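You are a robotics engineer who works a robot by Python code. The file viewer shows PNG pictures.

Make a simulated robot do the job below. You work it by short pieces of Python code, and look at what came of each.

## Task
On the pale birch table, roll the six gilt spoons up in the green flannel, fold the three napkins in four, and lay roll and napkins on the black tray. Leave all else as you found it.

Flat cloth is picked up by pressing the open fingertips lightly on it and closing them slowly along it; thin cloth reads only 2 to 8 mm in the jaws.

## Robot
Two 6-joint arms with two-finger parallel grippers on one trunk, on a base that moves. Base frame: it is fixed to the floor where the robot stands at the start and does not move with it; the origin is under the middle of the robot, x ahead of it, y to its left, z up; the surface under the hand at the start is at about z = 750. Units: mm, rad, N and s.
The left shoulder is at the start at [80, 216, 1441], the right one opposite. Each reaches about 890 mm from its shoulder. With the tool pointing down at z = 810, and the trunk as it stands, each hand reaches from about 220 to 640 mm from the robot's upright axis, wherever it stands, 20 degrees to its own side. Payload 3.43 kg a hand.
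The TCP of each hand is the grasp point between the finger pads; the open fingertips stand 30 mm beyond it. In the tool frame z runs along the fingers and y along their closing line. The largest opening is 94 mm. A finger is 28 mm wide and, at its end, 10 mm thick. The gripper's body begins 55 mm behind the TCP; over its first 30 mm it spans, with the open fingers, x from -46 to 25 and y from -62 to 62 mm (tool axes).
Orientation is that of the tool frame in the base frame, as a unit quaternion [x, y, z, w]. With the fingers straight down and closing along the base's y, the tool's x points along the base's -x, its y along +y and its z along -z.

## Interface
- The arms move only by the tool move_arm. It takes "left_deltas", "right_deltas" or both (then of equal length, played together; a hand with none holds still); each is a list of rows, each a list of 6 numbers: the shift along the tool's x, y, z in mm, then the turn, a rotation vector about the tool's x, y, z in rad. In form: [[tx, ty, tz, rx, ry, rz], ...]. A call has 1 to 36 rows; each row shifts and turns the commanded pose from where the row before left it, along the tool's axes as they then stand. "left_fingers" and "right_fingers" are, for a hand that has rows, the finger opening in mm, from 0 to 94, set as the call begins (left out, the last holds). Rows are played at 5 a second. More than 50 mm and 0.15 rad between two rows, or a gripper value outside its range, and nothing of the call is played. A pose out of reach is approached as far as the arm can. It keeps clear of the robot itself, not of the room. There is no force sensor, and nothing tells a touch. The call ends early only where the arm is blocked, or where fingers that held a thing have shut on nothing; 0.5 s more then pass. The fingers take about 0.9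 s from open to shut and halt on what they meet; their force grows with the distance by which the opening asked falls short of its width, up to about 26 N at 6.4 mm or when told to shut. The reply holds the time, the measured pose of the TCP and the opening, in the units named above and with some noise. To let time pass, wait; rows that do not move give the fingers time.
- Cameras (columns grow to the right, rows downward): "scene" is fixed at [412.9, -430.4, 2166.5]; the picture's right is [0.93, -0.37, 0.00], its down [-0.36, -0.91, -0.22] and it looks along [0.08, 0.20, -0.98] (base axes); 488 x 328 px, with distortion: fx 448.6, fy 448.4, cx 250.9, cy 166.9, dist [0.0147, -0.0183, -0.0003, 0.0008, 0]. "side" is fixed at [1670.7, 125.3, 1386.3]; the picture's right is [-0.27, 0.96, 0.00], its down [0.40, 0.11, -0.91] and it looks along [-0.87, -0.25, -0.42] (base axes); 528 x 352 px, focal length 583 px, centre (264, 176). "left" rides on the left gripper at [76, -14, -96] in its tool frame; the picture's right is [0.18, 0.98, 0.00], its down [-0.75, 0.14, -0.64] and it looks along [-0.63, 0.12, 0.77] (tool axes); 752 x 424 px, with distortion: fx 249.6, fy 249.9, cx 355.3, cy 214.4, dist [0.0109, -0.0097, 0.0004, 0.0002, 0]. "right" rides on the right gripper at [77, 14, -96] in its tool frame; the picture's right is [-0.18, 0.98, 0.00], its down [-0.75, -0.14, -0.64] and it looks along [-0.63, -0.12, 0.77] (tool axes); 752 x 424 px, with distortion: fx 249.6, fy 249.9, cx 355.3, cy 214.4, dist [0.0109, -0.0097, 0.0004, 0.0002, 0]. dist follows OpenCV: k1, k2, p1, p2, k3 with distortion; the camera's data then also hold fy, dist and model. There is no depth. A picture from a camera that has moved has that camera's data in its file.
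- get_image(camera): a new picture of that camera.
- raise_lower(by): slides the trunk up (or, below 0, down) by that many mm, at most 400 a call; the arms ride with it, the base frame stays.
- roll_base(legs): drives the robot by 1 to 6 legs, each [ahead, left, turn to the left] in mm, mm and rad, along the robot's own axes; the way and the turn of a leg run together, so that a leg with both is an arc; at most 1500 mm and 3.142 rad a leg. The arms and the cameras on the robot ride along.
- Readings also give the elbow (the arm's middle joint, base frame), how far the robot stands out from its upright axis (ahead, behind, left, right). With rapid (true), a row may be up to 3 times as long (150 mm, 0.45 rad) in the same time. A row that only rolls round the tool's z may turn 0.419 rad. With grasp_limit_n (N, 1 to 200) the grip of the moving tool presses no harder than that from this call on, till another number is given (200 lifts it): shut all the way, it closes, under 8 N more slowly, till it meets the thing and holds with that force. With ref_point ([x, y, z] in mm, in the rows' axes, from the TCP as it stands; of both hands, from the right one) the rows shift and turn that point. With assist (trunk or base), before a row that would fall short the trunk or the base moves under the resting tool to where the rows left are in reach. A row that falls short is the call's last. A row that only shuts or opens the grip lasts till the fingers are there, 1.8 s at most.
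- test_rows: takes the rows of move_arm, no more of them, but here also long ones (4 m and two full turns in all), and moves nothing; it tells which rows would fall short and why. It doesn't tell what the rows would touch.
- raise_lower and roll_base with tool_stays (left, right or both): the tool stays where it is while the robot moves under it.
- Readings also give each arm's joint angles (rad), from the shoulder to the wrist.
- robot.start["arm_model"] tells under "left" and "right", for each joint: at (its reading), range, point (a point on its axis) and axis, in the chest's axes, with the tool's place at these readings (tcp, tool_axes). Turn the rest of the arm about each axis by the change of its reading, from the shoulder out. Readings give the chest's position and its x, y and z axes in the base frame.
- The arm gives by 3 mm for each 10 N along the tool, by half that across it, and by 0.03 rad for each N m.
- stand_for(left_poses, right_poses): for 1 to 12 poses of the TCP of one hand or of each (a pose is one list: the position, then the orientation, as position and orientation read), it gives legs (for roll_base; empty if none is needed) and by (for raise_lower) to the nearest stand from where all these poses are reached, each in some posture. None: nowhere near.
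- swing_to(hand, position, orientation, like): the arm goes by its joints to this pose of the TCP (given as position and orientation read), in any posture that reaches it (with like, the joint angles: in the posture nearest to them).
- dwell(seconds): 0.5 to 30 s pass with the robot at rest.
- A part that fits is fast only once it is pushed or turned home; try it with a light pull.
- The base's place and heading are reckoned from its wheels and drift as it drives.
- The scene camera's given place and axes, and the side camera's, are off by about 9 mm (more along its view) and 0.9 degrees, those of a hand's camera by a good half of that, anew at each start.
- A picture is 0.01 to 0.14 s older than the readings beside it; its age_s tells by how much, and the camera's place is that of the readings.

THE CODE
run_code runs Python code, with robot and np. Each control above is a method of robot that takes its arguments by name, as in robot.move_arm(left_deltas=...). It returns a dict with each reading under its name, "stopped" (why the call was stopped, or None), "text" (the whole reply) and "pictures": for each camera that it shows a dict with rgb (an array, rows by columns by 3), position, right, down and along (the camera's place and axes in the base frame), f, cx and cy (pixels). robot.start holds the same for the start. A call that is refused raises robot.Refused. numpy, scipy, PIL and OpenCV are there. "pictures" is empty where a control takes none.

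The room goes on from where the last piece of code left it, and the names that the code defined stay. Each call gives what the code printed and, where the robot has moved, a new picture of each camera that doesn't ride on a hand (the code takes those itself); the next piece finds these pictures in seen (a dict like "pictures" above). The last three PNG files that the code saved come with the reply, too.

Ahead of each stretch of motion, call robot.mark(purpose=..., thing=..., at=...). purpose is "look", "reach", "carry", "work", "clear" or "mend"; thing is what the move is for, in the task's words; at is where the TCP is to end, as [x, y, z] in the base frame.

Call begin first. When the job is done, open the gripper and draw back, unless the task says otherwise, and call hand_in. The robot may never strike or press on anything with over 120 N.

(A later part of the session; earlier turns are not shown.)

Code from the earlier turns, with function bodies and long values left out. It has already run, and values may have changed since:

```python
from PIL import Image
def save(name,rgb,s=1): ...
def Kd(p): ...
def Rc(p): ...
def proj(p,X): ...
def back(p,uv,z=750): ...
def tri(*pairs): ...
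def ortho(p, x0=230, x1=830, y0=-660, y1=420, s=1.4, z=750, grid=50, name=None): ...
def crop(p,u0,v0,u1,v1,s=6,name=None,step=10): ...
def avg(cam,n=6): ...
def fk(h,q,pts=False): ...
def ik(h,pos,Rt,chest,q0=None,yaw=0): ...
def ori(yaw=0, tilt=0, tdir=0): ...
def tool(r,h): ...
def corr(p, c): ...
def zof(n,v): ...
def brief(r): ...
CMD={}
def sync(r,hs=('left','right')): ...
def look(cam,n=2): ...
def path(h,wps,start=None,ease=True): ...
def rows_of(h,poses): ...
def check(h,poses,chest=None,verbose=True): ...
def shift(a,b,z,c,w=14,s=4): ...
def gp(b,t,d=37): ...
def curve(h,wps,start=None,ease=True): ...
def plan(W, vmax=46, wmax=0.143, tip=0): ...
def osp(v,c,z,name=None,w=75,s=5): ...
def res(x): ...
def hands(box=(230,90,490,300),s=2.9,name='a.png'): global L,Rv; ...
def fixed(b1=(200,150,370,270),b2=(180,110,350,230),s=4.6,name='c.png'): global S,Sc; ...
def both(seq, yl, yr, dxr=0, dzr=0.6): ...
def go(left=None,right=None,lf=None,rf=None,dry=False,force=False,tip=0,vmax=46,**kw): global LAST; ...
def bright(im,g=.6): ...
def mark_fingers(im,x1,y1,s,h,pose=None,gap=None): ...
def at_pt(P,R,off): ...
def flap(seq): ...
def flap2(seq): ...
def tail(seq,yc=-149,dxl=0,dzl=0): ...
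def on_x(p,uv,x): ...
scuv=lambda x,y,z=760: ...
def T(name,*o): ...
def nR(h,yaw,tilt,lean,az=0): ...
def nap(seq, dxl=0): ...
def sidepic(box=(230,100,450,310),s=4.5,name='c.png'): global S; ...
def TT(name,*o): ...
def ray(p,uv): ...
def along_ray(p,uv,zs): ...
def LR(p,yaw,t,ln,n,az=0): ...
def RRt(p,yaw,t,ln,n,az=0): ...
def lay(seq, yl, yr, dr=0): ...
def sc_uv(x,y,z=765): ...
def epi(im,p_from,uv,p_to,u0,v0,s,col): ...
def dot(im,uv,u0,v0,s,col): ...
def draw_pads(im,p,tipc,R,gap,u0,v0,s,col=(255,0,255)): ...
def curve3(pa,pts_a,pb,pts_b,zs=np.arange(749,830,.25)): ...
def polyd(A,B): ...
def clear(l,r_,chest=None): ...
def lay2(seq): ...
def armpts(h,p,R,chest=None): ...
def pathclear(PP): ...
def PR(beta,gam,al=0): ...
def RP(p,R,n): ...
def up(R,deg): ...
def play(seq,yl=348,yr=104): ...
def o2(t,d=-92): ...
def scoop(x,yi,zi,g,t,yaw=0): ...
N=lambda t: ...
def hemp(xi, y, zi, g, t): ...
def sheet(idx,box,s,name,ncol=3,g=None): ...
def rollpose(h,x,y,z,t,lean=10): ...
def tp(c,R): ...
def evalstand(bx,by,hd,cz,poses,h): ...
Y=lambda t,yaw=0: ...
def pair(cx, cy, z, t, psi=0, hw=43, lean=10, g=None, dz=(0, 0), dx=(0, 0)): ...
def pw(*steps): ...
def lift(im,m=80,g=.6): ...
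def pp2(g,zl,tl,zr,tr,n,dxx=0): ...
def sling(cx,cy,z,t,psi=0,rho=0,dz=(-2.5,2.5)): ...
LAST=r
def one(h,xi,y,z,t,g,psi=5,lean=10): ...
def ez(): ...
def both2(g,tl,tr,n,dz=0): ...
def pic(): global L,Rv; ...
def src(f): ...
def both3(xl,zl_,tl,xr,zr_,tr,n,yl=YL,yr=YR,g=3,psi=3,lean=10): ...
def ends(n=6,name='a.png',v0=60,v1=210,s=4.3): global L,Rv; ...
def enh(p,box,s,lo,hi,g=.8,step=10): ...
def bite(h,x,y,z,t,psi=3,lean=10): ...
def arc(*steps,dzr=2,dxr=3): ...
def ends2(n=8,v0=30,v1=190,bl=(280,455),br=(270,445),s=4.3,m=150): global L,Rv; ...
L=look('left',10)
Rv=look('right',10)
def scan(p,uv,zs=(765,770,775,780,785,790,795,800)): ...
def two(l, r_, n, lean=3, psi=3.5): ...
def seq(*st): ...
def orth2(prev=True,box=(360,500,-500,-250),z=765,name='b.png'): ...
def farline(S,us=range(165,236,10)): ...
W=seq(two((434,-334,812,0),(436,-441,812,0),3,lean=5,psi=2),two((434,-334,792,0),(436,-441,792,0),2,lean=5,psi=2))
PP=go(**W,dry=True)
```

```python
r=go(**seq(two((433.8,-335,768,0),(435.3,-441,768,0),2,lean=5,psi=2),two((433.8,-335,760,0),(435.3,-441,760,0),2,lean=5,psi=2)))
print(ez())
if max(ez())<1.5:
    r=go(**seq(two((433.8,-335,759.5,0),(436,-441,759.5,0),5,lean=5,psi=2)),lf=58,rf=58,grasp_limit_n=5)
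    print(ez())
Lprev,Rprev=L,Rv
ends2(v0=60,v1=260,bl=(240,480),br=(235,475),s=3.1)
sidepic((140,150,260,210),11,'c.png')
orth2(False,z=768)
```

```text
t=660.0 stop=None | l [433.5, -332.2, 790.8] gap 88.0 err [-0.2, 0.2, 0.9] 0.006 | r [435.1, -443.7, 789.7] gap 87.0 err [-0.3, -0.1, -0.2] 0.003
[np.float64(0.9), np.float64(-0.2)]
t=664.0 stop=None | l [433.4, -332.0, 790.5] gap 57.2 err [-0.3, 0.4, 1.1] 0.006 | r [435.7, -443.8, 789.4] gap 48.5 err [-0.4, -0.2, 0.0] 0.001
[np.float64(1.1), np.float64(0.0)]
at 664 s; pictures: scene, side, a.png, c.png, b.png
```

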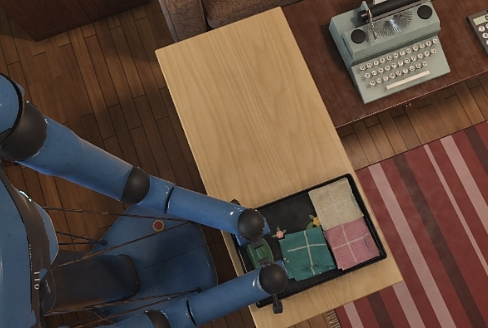

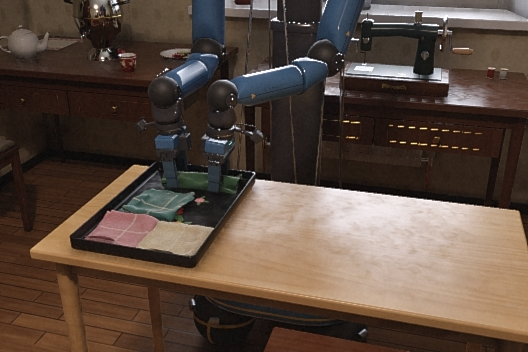

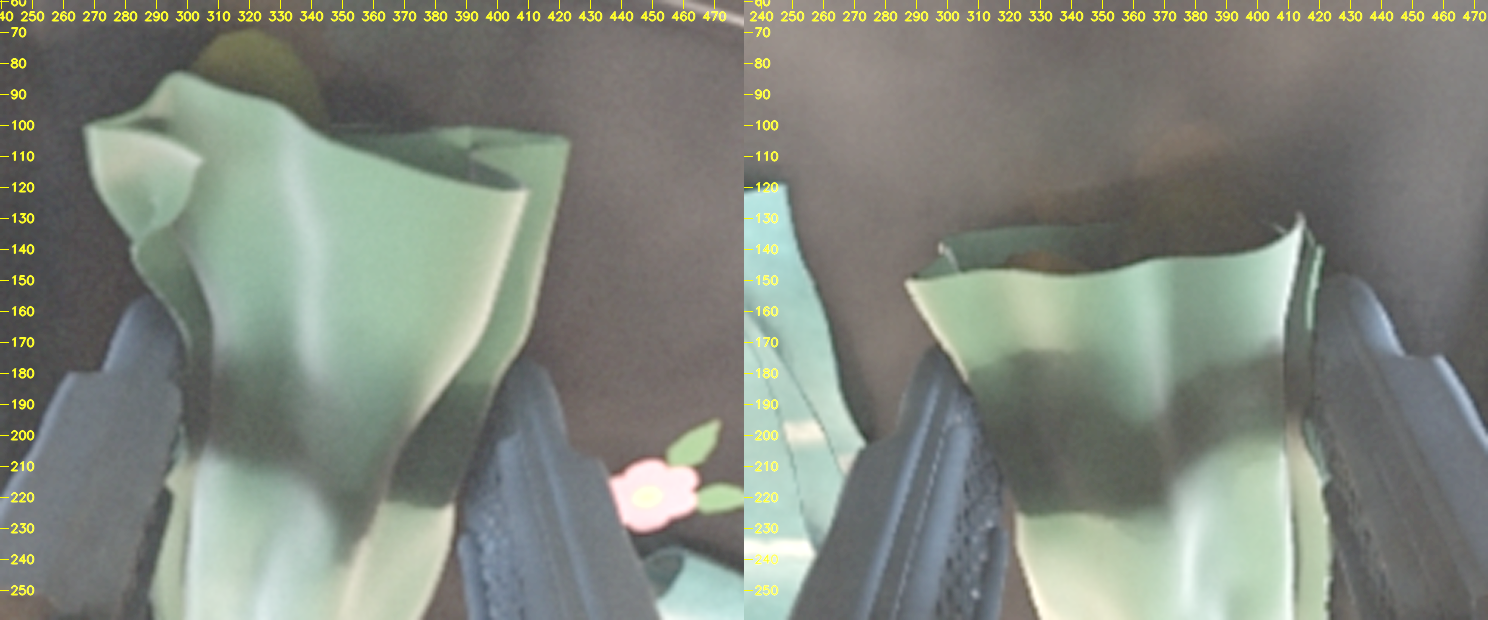

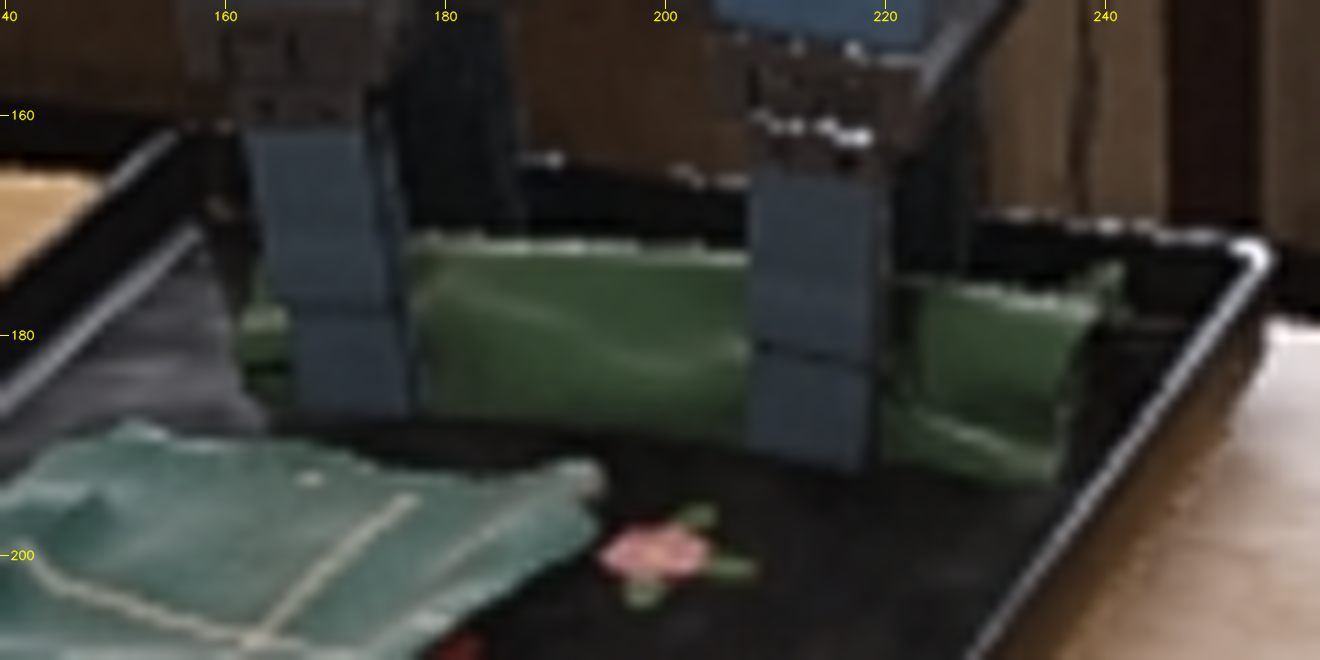

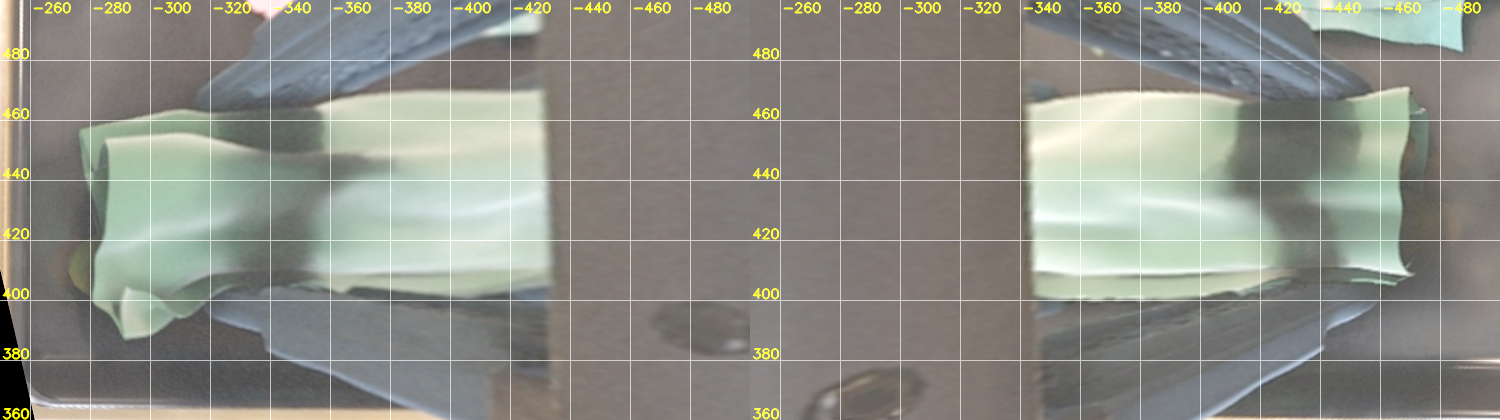

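```python
L=look('left',14);Rv=look('right',14)
Image.fromarray(np.vstack([enh(L,(260,55,430,135),8,8,60),enh(Rv,(270,90,440,170),8,8,45)])).save('b.png')
for nm,p,pts in (('L',L,[(320,69,763),(303,80,763),(342,95,763),(350,101,757),(392,100,763),(423,105,758)]),('R',Rv,[(380,112,765),(360,130,765),(400,130,765),(330,133,757),(305,200,762),(420,200,762)])):
    for u,v,z in pts: print(nm,(u,v,z),np.round(back(p,(u,v),z),1))
rr=robot.get_image(camera='side');print(rr['text'][:600])
```

```text
L (320, 69, 763) [ 408.5 -274.6  763. ]
L (303, 80, 763) [ 401.6 -280.7  763. ]
L (342, 95, 763) [ 419.9 -282.9  763. ]
L (350, 101, 757) [ 424.3 -287.   757. ]
L (392, 100, 763) [ 443.2 -279.6  763. ]
L (423, 105, 758) [ 459.8 -280.   758. ]
R (380, 112, 765) [ 423.5 -480.3  765. ]
R (360, 130, 765) [ 433.7 -473.1  765. ]
R (400, 130, 765) [ 414.6 -470.2  765. ]
R (330, 133, 757) [ 449.5 -470.   757. ]
R (305, 200, 762) [ 473.4 -431.7  762. ]
R (420, 200, 762) [ 402.7 -420.2  762. ]
taken
at 664 s; pictures: b.png
```

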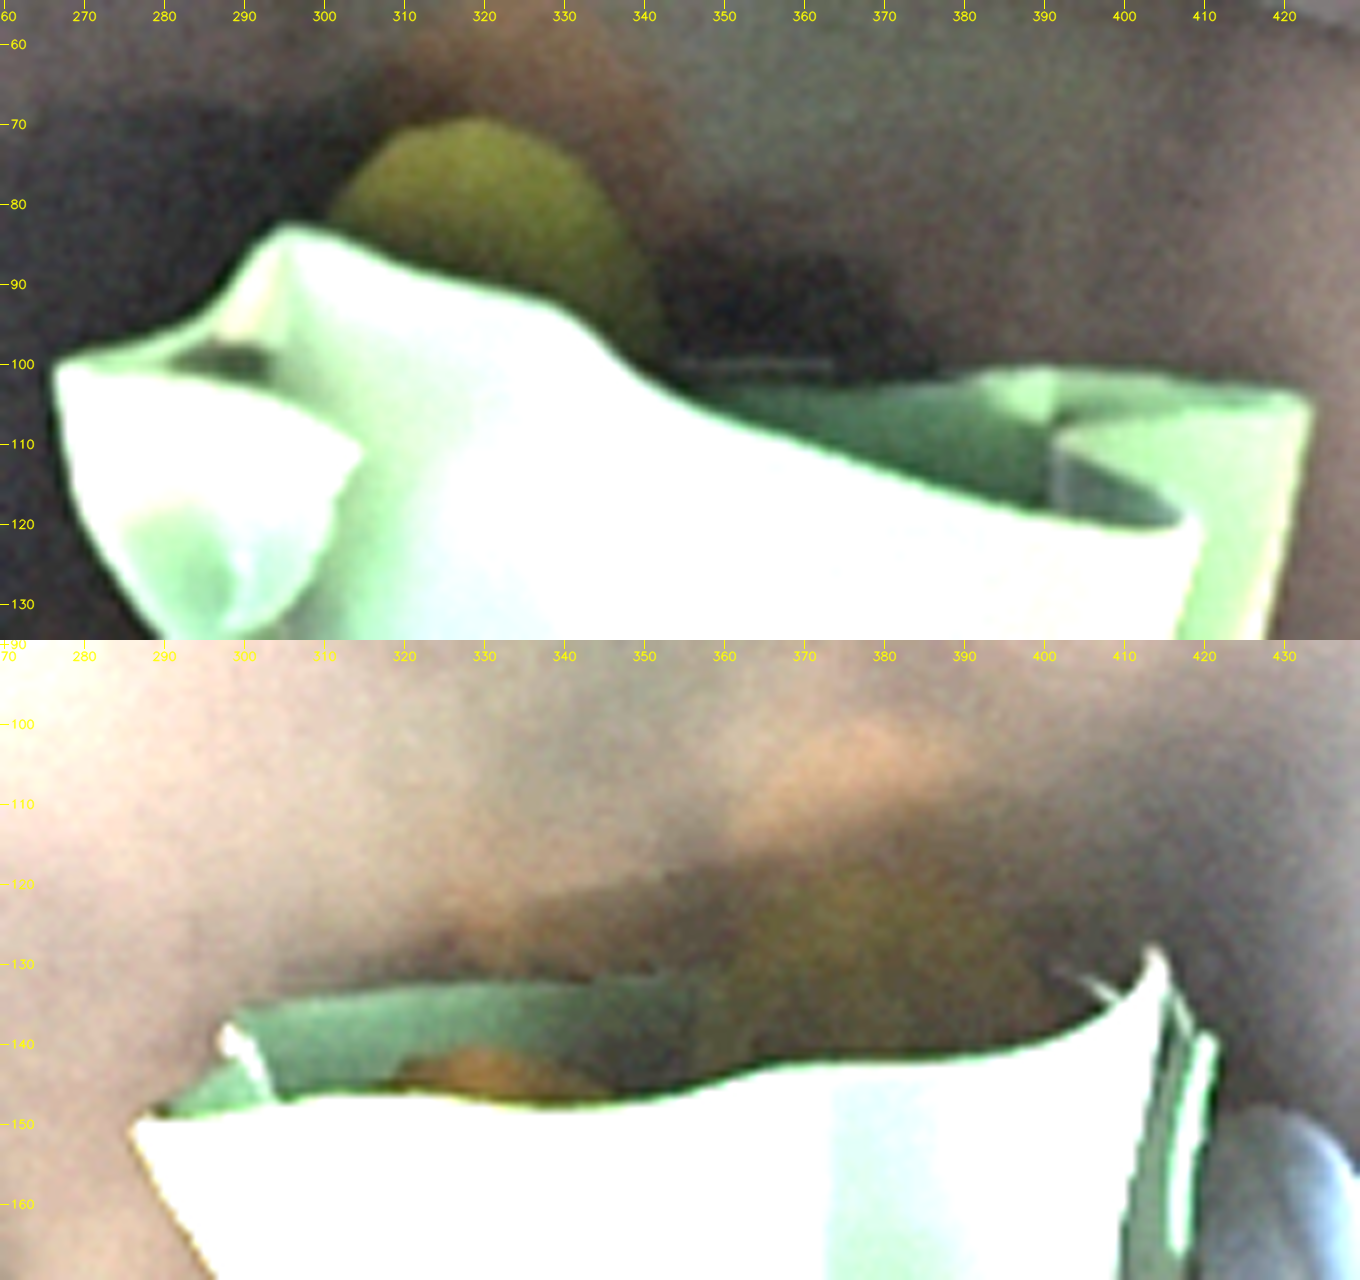

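```python
robot.mark(purpose="mend",thing="spoons (even them into the roll)",at=[434,-316,790])
r=go(**seq(two((433.8,-335,760,0),(436,-441,760,0),3,lean=5,psi=2),two((434.5,-321,760,0),(436,-427,760,0),5,lean=5,psi=2)),lf=48,rf=51,grasp_limit_n=8)
print(ez())
Lprev,Rprev=L,Rv
L=look('left',12);Rv=look('right',12)
Image.fromarray(np.vstack([enh(L,(260,35,430,135),7,8,80),enh(Rv,(270,90,440,170),7,8,55)])).save('b.png')
sidepic((140,150,260,210),11,'c.png')
Image.fromarray(np.hstack([lift(ortho(L,370,490,-340,-240,6,763,10),150,.45),lift(ortho(Rv,370,490,-510,-410,6,763,10),150,.45)])).save('a.png')
```

```text
left rows 8 max step 4 turn 0.000 ik err 0.1 margin 0.51 dq 0.01 elbow z 1037 [-0.65  0.23  1.32  0.07 -1.5  -0.89]
right rows 8 max step 4 turn 0.000 ik err 0.1 margin 0.39 dq 0.01 elbow z 1018 [-0.06 -0.02  1.63  0.09 -1.61 -1.54]
t=671.2 stop=None | l [434.1, -318.2, 790.4] gap 48.5 err [-0.3, 0.2, 0.5] 0.006 | r [435.7, -430.2, 789.6] gap 49.5 err [-0.4, -0.6, -0.3] 0.003
[np.float64(0.5), np.float64(-0.3)]
at 671 s; pictures: scene, side, b.png, c.png, a.png
```

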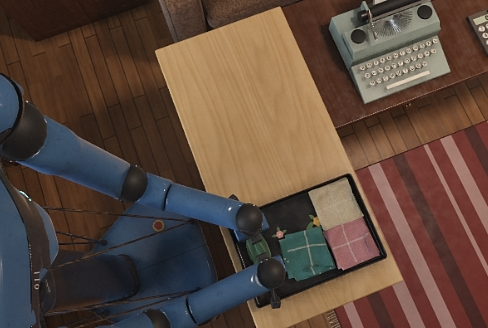

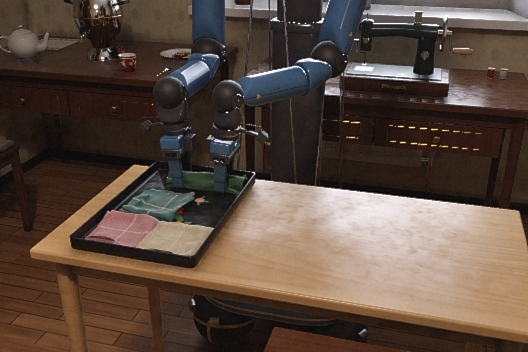

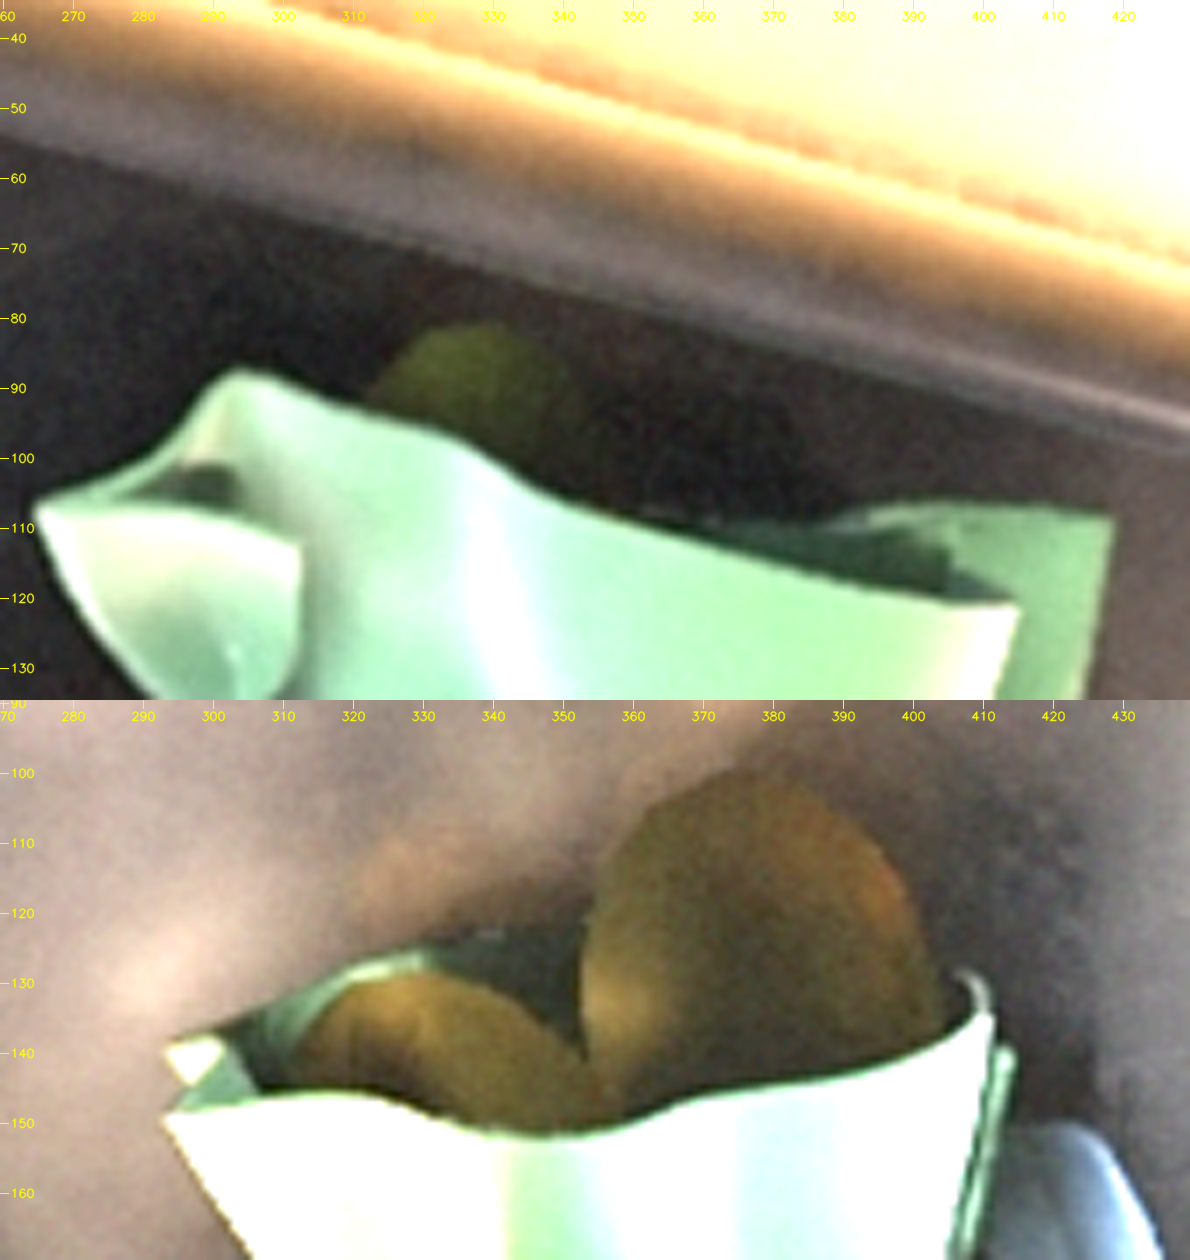

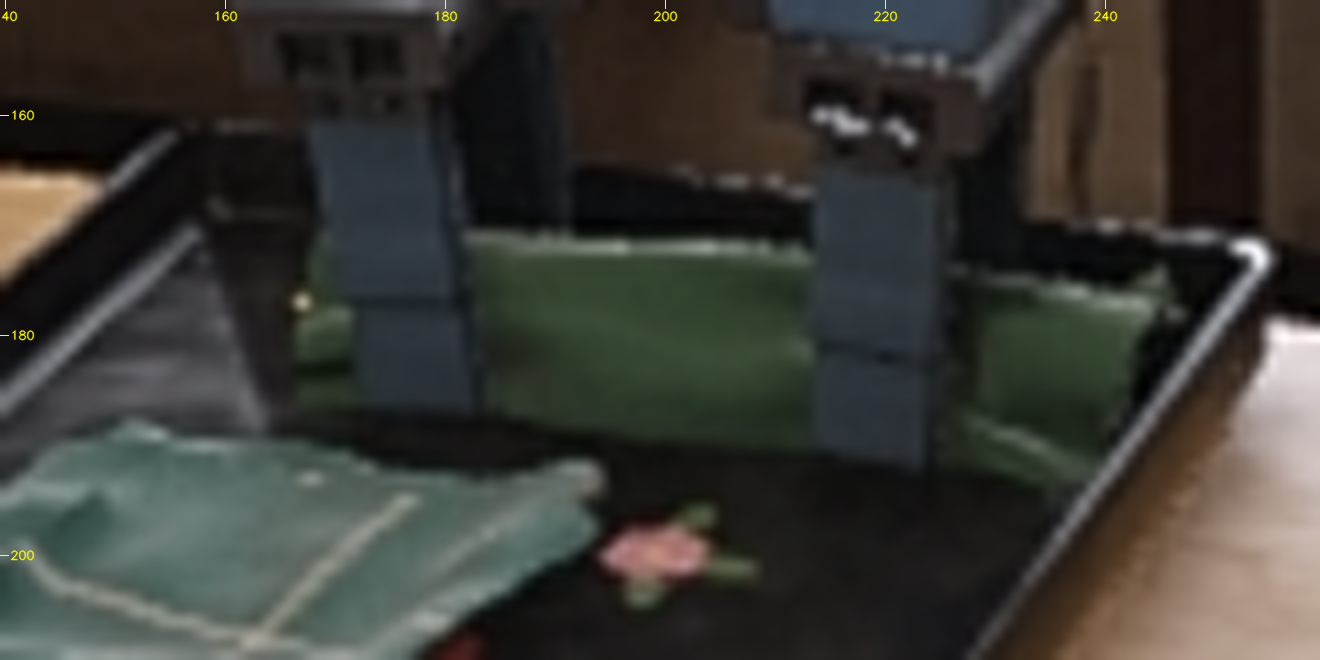

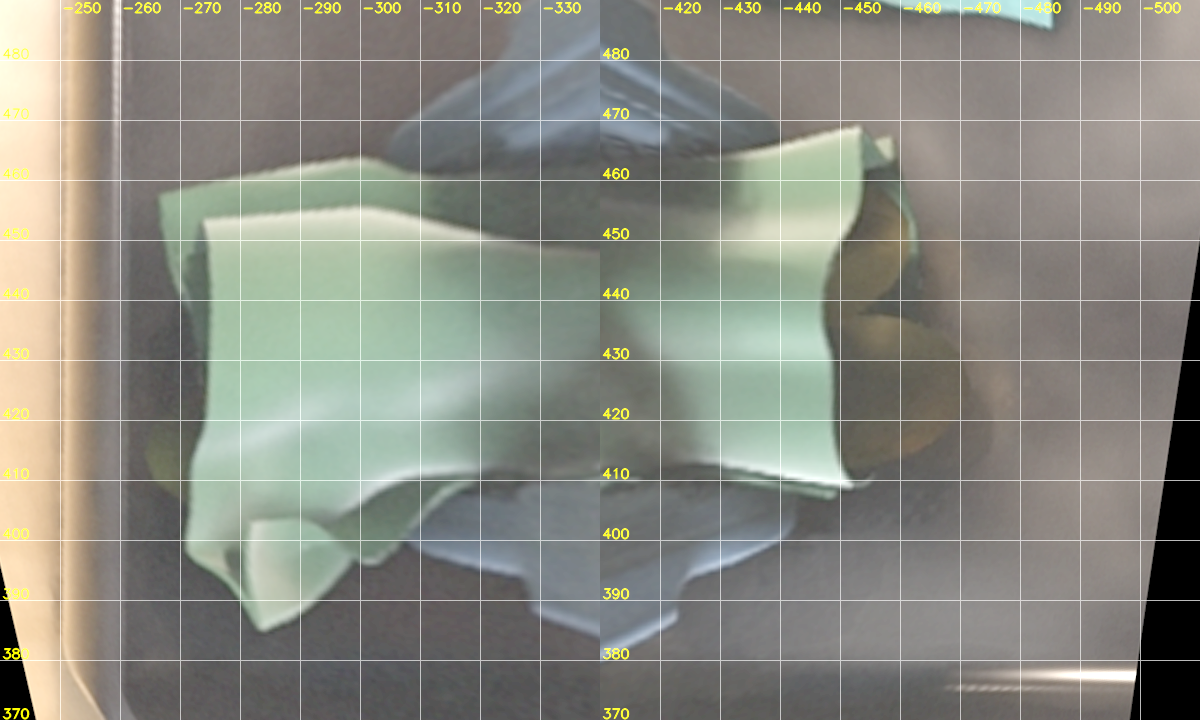

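```python
r=go(**seq(two((434.8,-312,760,0),(436,-420,760,0),4,lean=5,psi=2)))
print(ez())
Lprev,Rprev=L,Rv
L=look('left',12);Rv=look('right',12)
Image.fromarray(np.vstack([enh(L,(260,35,430,135),7,8,80),enh(Rv,(270,80,440,170),7,8,55)])).save('b.png')
Image.fromarray(np.hstack([lift(ortho(L,370,490,-340,-240,6,763,10),150,.45),lift(ortho(Rv,370,490,-510,-410,6,763,10),150,.45)])).save('a.png')
```

```text
t=672.3 stop=None | l [434.4, -308.9, 790.6] gap 48.5 err [-0.3, 0.5, 0.7] 0.005 | r [436.3, -422.7, 790.3] gap 49.5 err [0.2, -0.1, 0.4] 0.003
[np.float64(0.7), np.float64(0.4)]
at 672 s; pictures: scene, side, b.png, a.png
```

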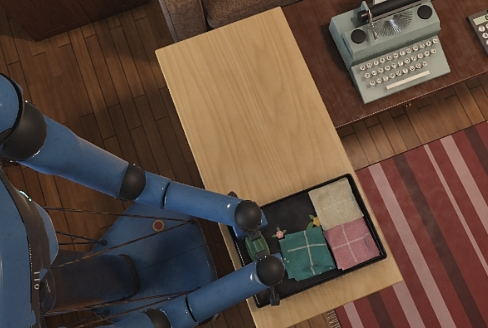

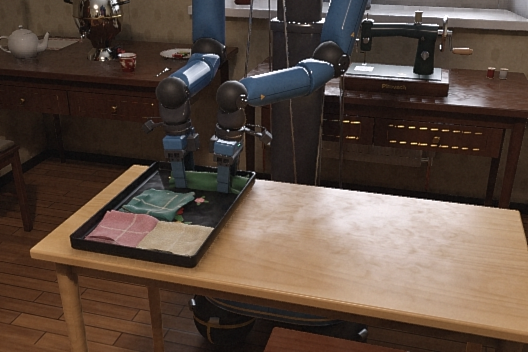

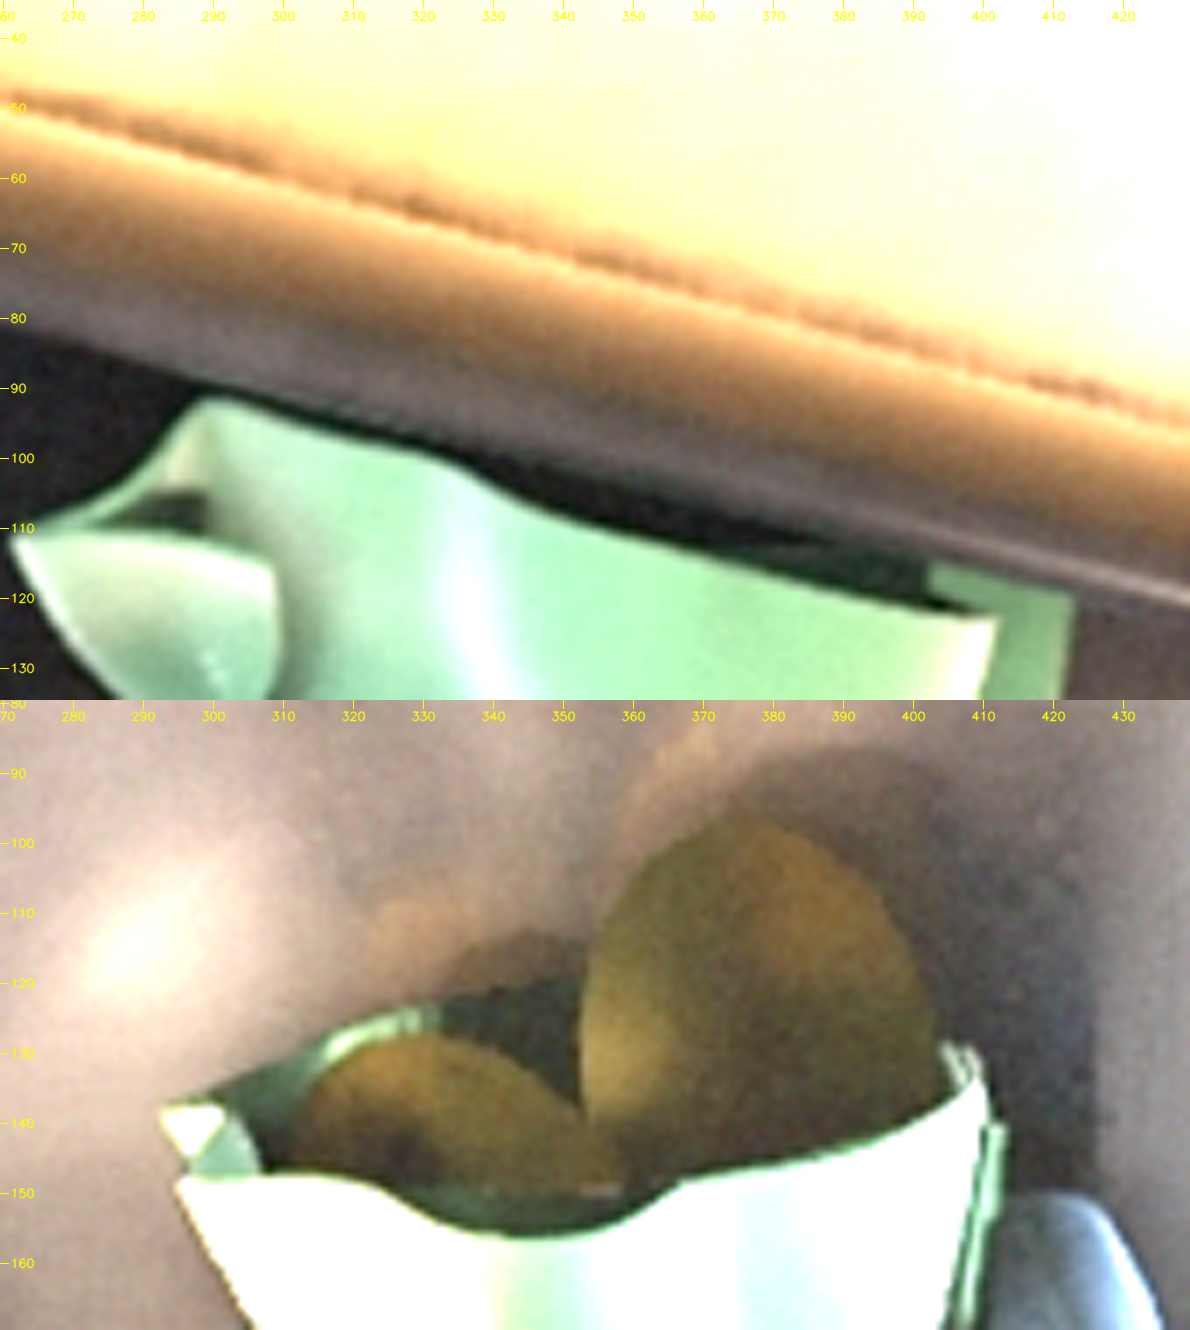

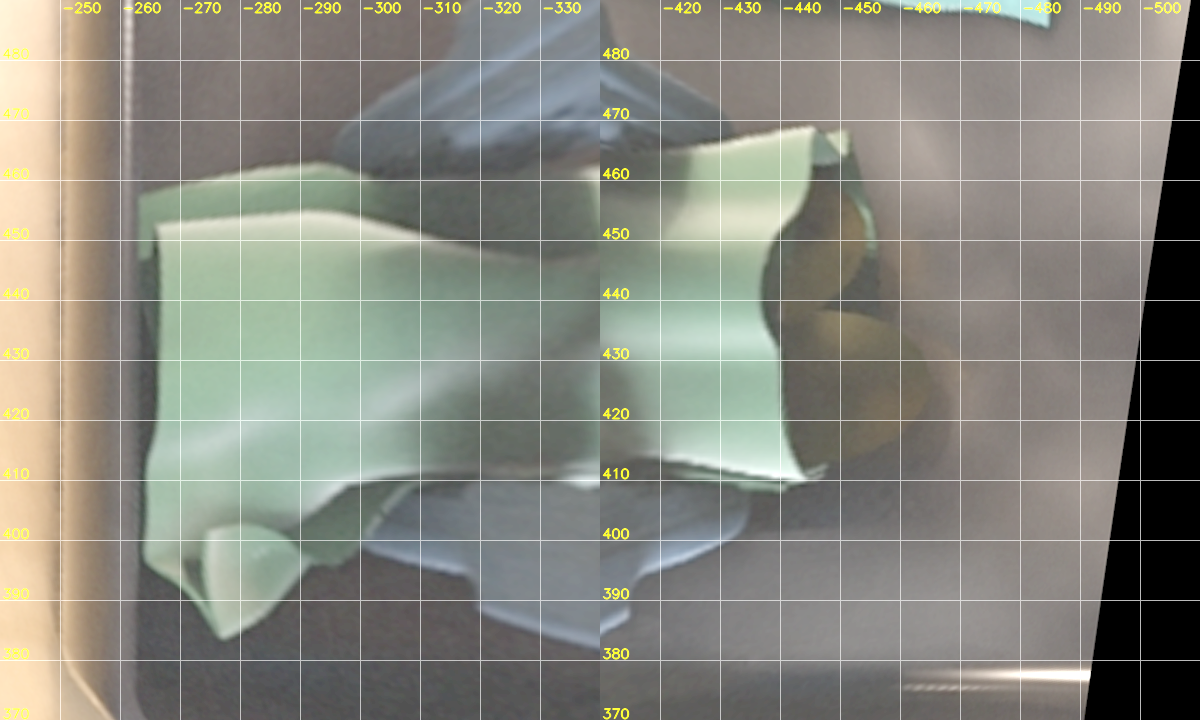

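```python
robot.mark(purpose="clear",thing="flannel roll",at=[430,-310,850])
r=go(**seq(two((434.8,-314,760,0),(436,-422,760,0),3,lean=5,psi=2)),lf=80,rf=76,grasp_limit_n=200)
robot.mark(purpose="mend",thing="spoons (even them into the roll)",at=[426,-487,830])
r=go(**seq(two((434.8,-314,800,0),(436,-424,800,0),2,lean=5,psi=2),two((434,-312,818,0),(432,-452,808,0),2,lean=3,psi=2)))
Lprev,Rprev=L,Rv
ends2(v0=60,v1=260,bl=(240,480),br=(235,475),s=3.1)
sidepic((140,150,260,210),11,'c.png')
orth2(False,box=(360,500,-490,-240),z=768)
```

```text
t=673.9 stop=None | l [434.1, -311.0, 790.8] gap 80.5 err [-0.6, 0.4, 0.9] 0.006 | r [435.8, -424.2, 789.5] gap 76.5 err [-0.3, 0.4, -0.4] 0.003
t=675.2 stop=None | l [433.0, -310.1, 848.5] gap 80.5 err [-0.9, 0.3, 0.5] 0.002 | r [431.6, -453.8, 837.8] gap 76.5 err [-0.5, -0.2, -0.2] 0.004
at 675 s; pictures: scene, side, a.png, c.png, b.png
```

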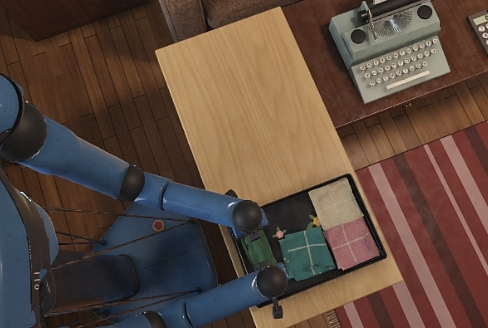

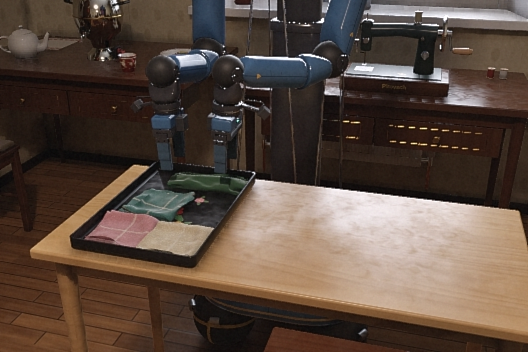

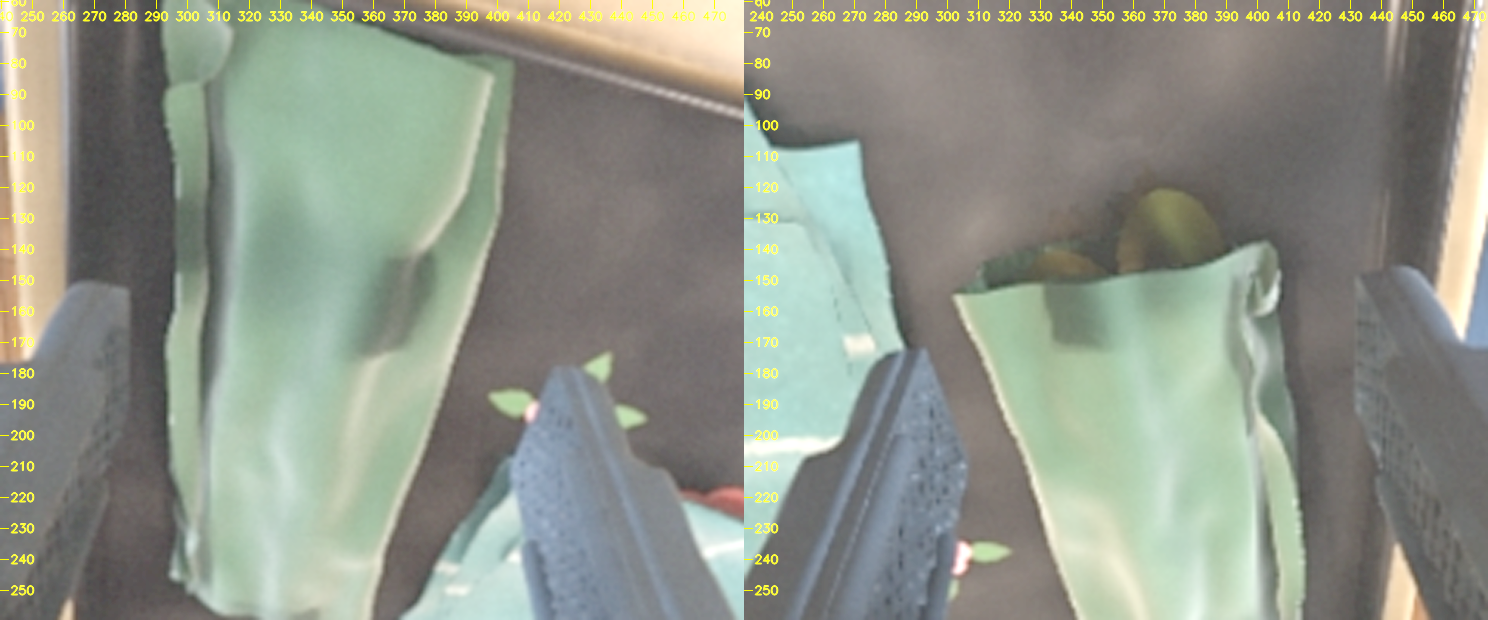

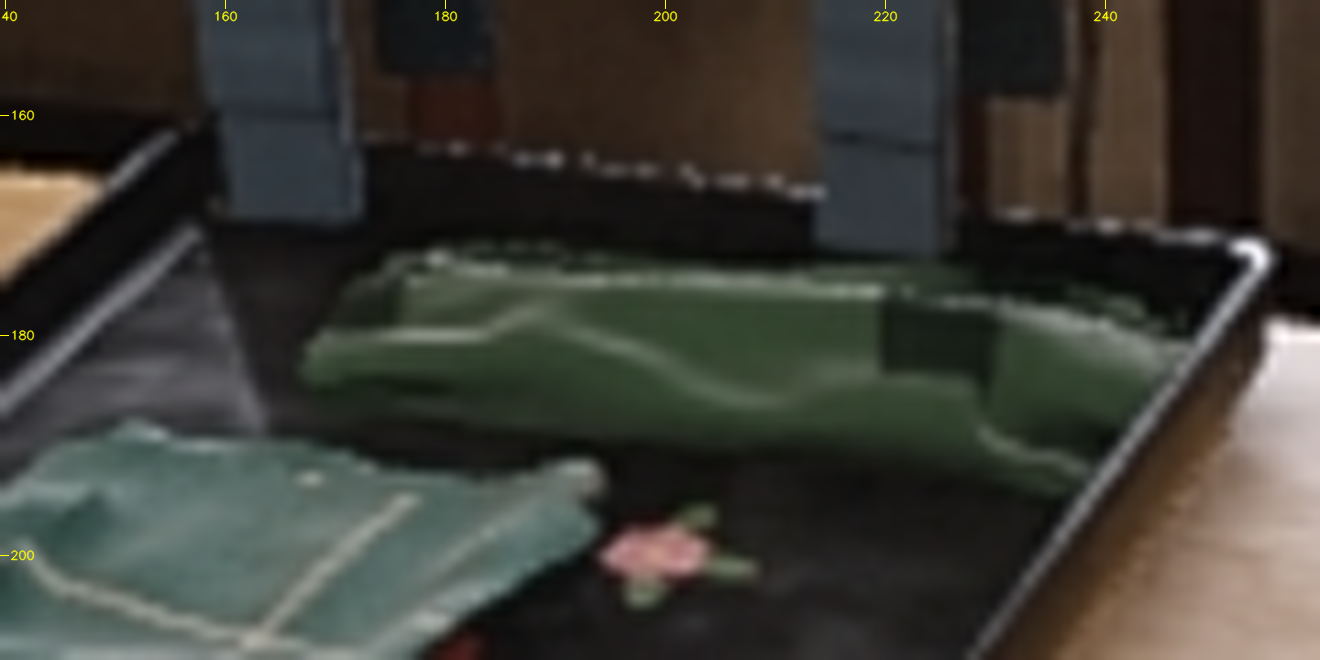

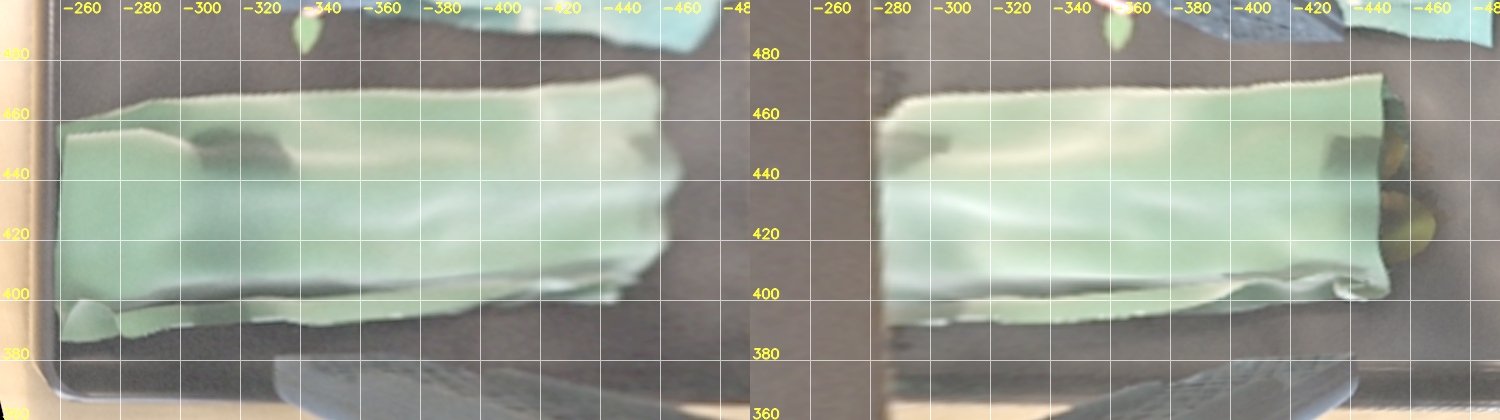

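```python
Lprev,Rprev=L,Rv
robot.mark(purpose="mend",thing="spoons (even them into the roll)",at=[425,-488,815])
r=go(right=[(*bite('right',427,-482,803,0,2,0),3),(*bite('right',425,-488,786,0,2,0),2)],rf=0,tip=30)
Rv=look('right',12)
Image.fromarray(np.hstack([enh(Rprev,(295,105,425,205),6,8,70),enh(Rv,(270,150,440,250),6,8,70)])).save('b.png')
Image.fromarray(lift(Rv['rgb'],150,.5)).save('a.png')
```

```text
t=676.6 stop=None | l [433.1, -310.1, 848.2] gap 80.5 err [-0.8, 0.3, 0.2] 0.002 | r [424.2, -488.0, 815.9] gap 0.0 err [-0.8, 0.0, -0.1] 0.005
at 677 s; pictures: scene, side, b.png, a.png
```

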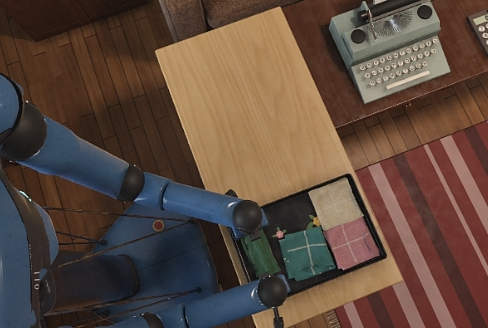

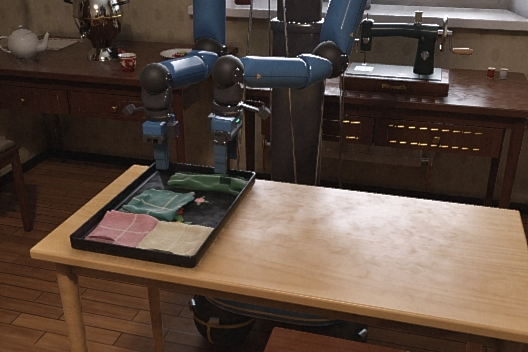

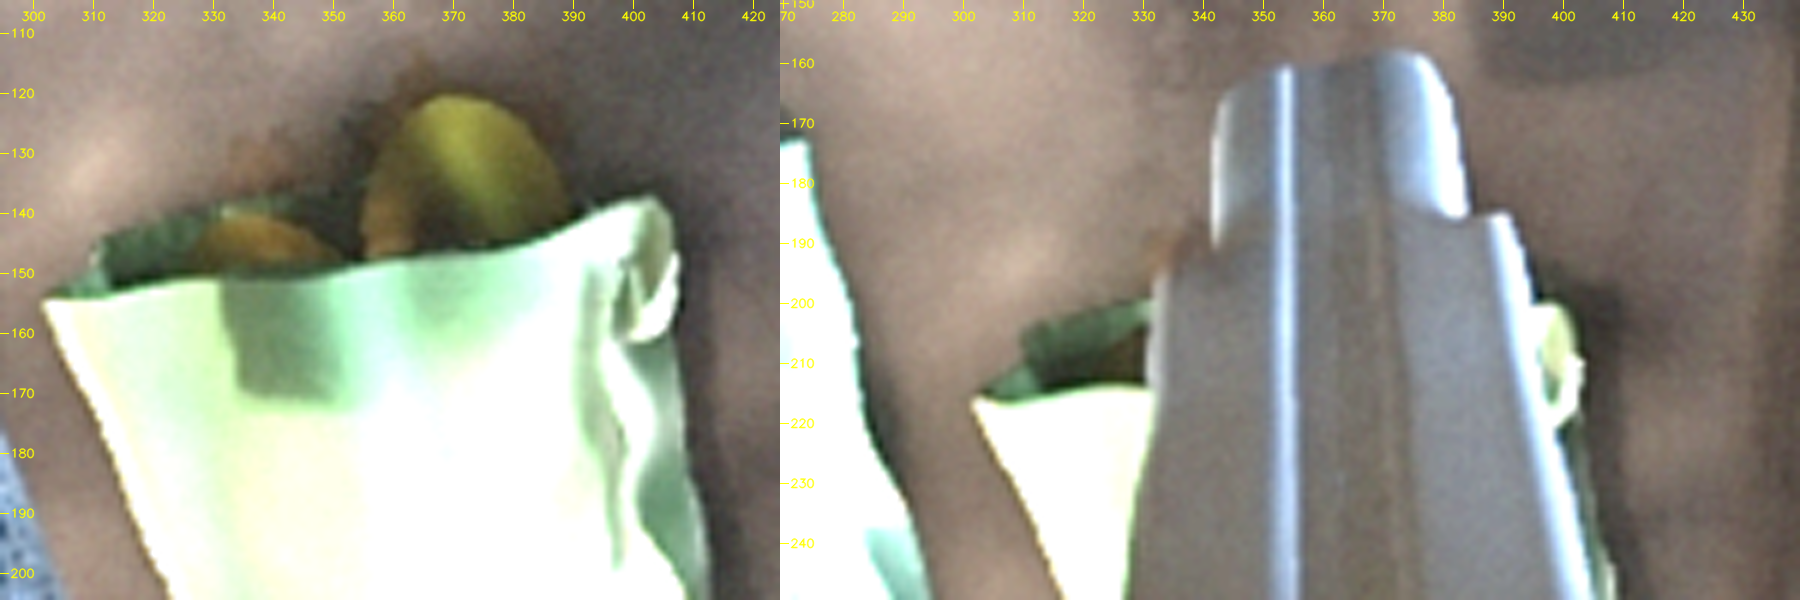

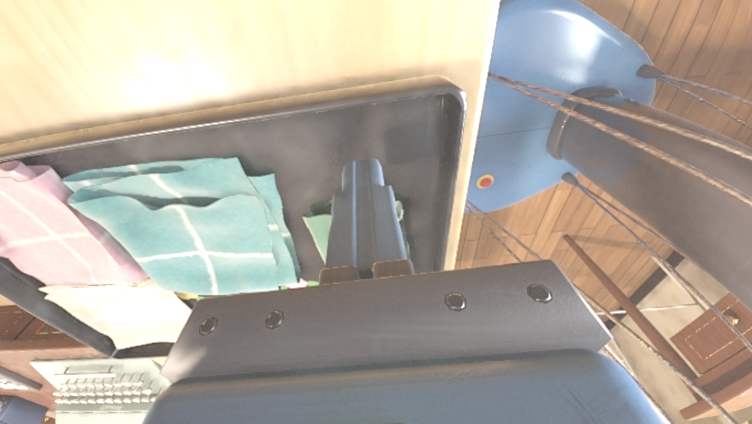

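```python
for z in (760,766): print(np.round(back(Rprev,(371,120.5),z),1))
print(tri((Rprev,(302,154.5)),(Rv,(301.5,216))),tri((Rprev,(310,146)),(Rv,(310,204))))
robot.mark(purpose="mend",thing="spoons (even them into the roll)",at=[425,-467,790])
r=go(right=[(*bite('right',425.5,-486,766,0,2,0),2),(*bite('right',425.5,-483,759.6,0,2,0),2),(*bite('right',425.5,-467,759.6,0,2,0),4)],tip=30)
print(LAST['right_position'][2]-CMD['right'][0][2])
Rv=look('right',6)
sidepic((140,150,260,210),11,'c.png')
Image.fromarray(enh(Rv,(260,130,440,260),7,8,110)).save('b.png')
```

```text
[ 423.3 -465.   760. ]
[ 423.3 -467.5  766. ]
(array([ 474.27401491, -452.84690236,  771.44821504]), [array([-0.1, -0. ]), array([0.1, 0. ])]) (array([ 471.84513861, -448.88828382,  752.17675449]), [array([0.1, 0. ]), array([-0.1, -0. ])])
right rows 8 max step 11 turn 0.000 ik err 0.1 margin 0.34 dq 0.04 elbow z 1017 [-0.   -0.05  1.66  0.   -1.62 -1.6 ]
t=678.4 stop=None | l [433.1, -310.0, 848.2] gap 80.5 err [-0.8, 0.4, 0.2] 0.002 | r [425.0, -467.7, 789.6] gap 0.0 err [-0.5, -0.7, 0.0] 0.004
0.0
at 678 s; pictures: scene, side, c.png, b.png
```

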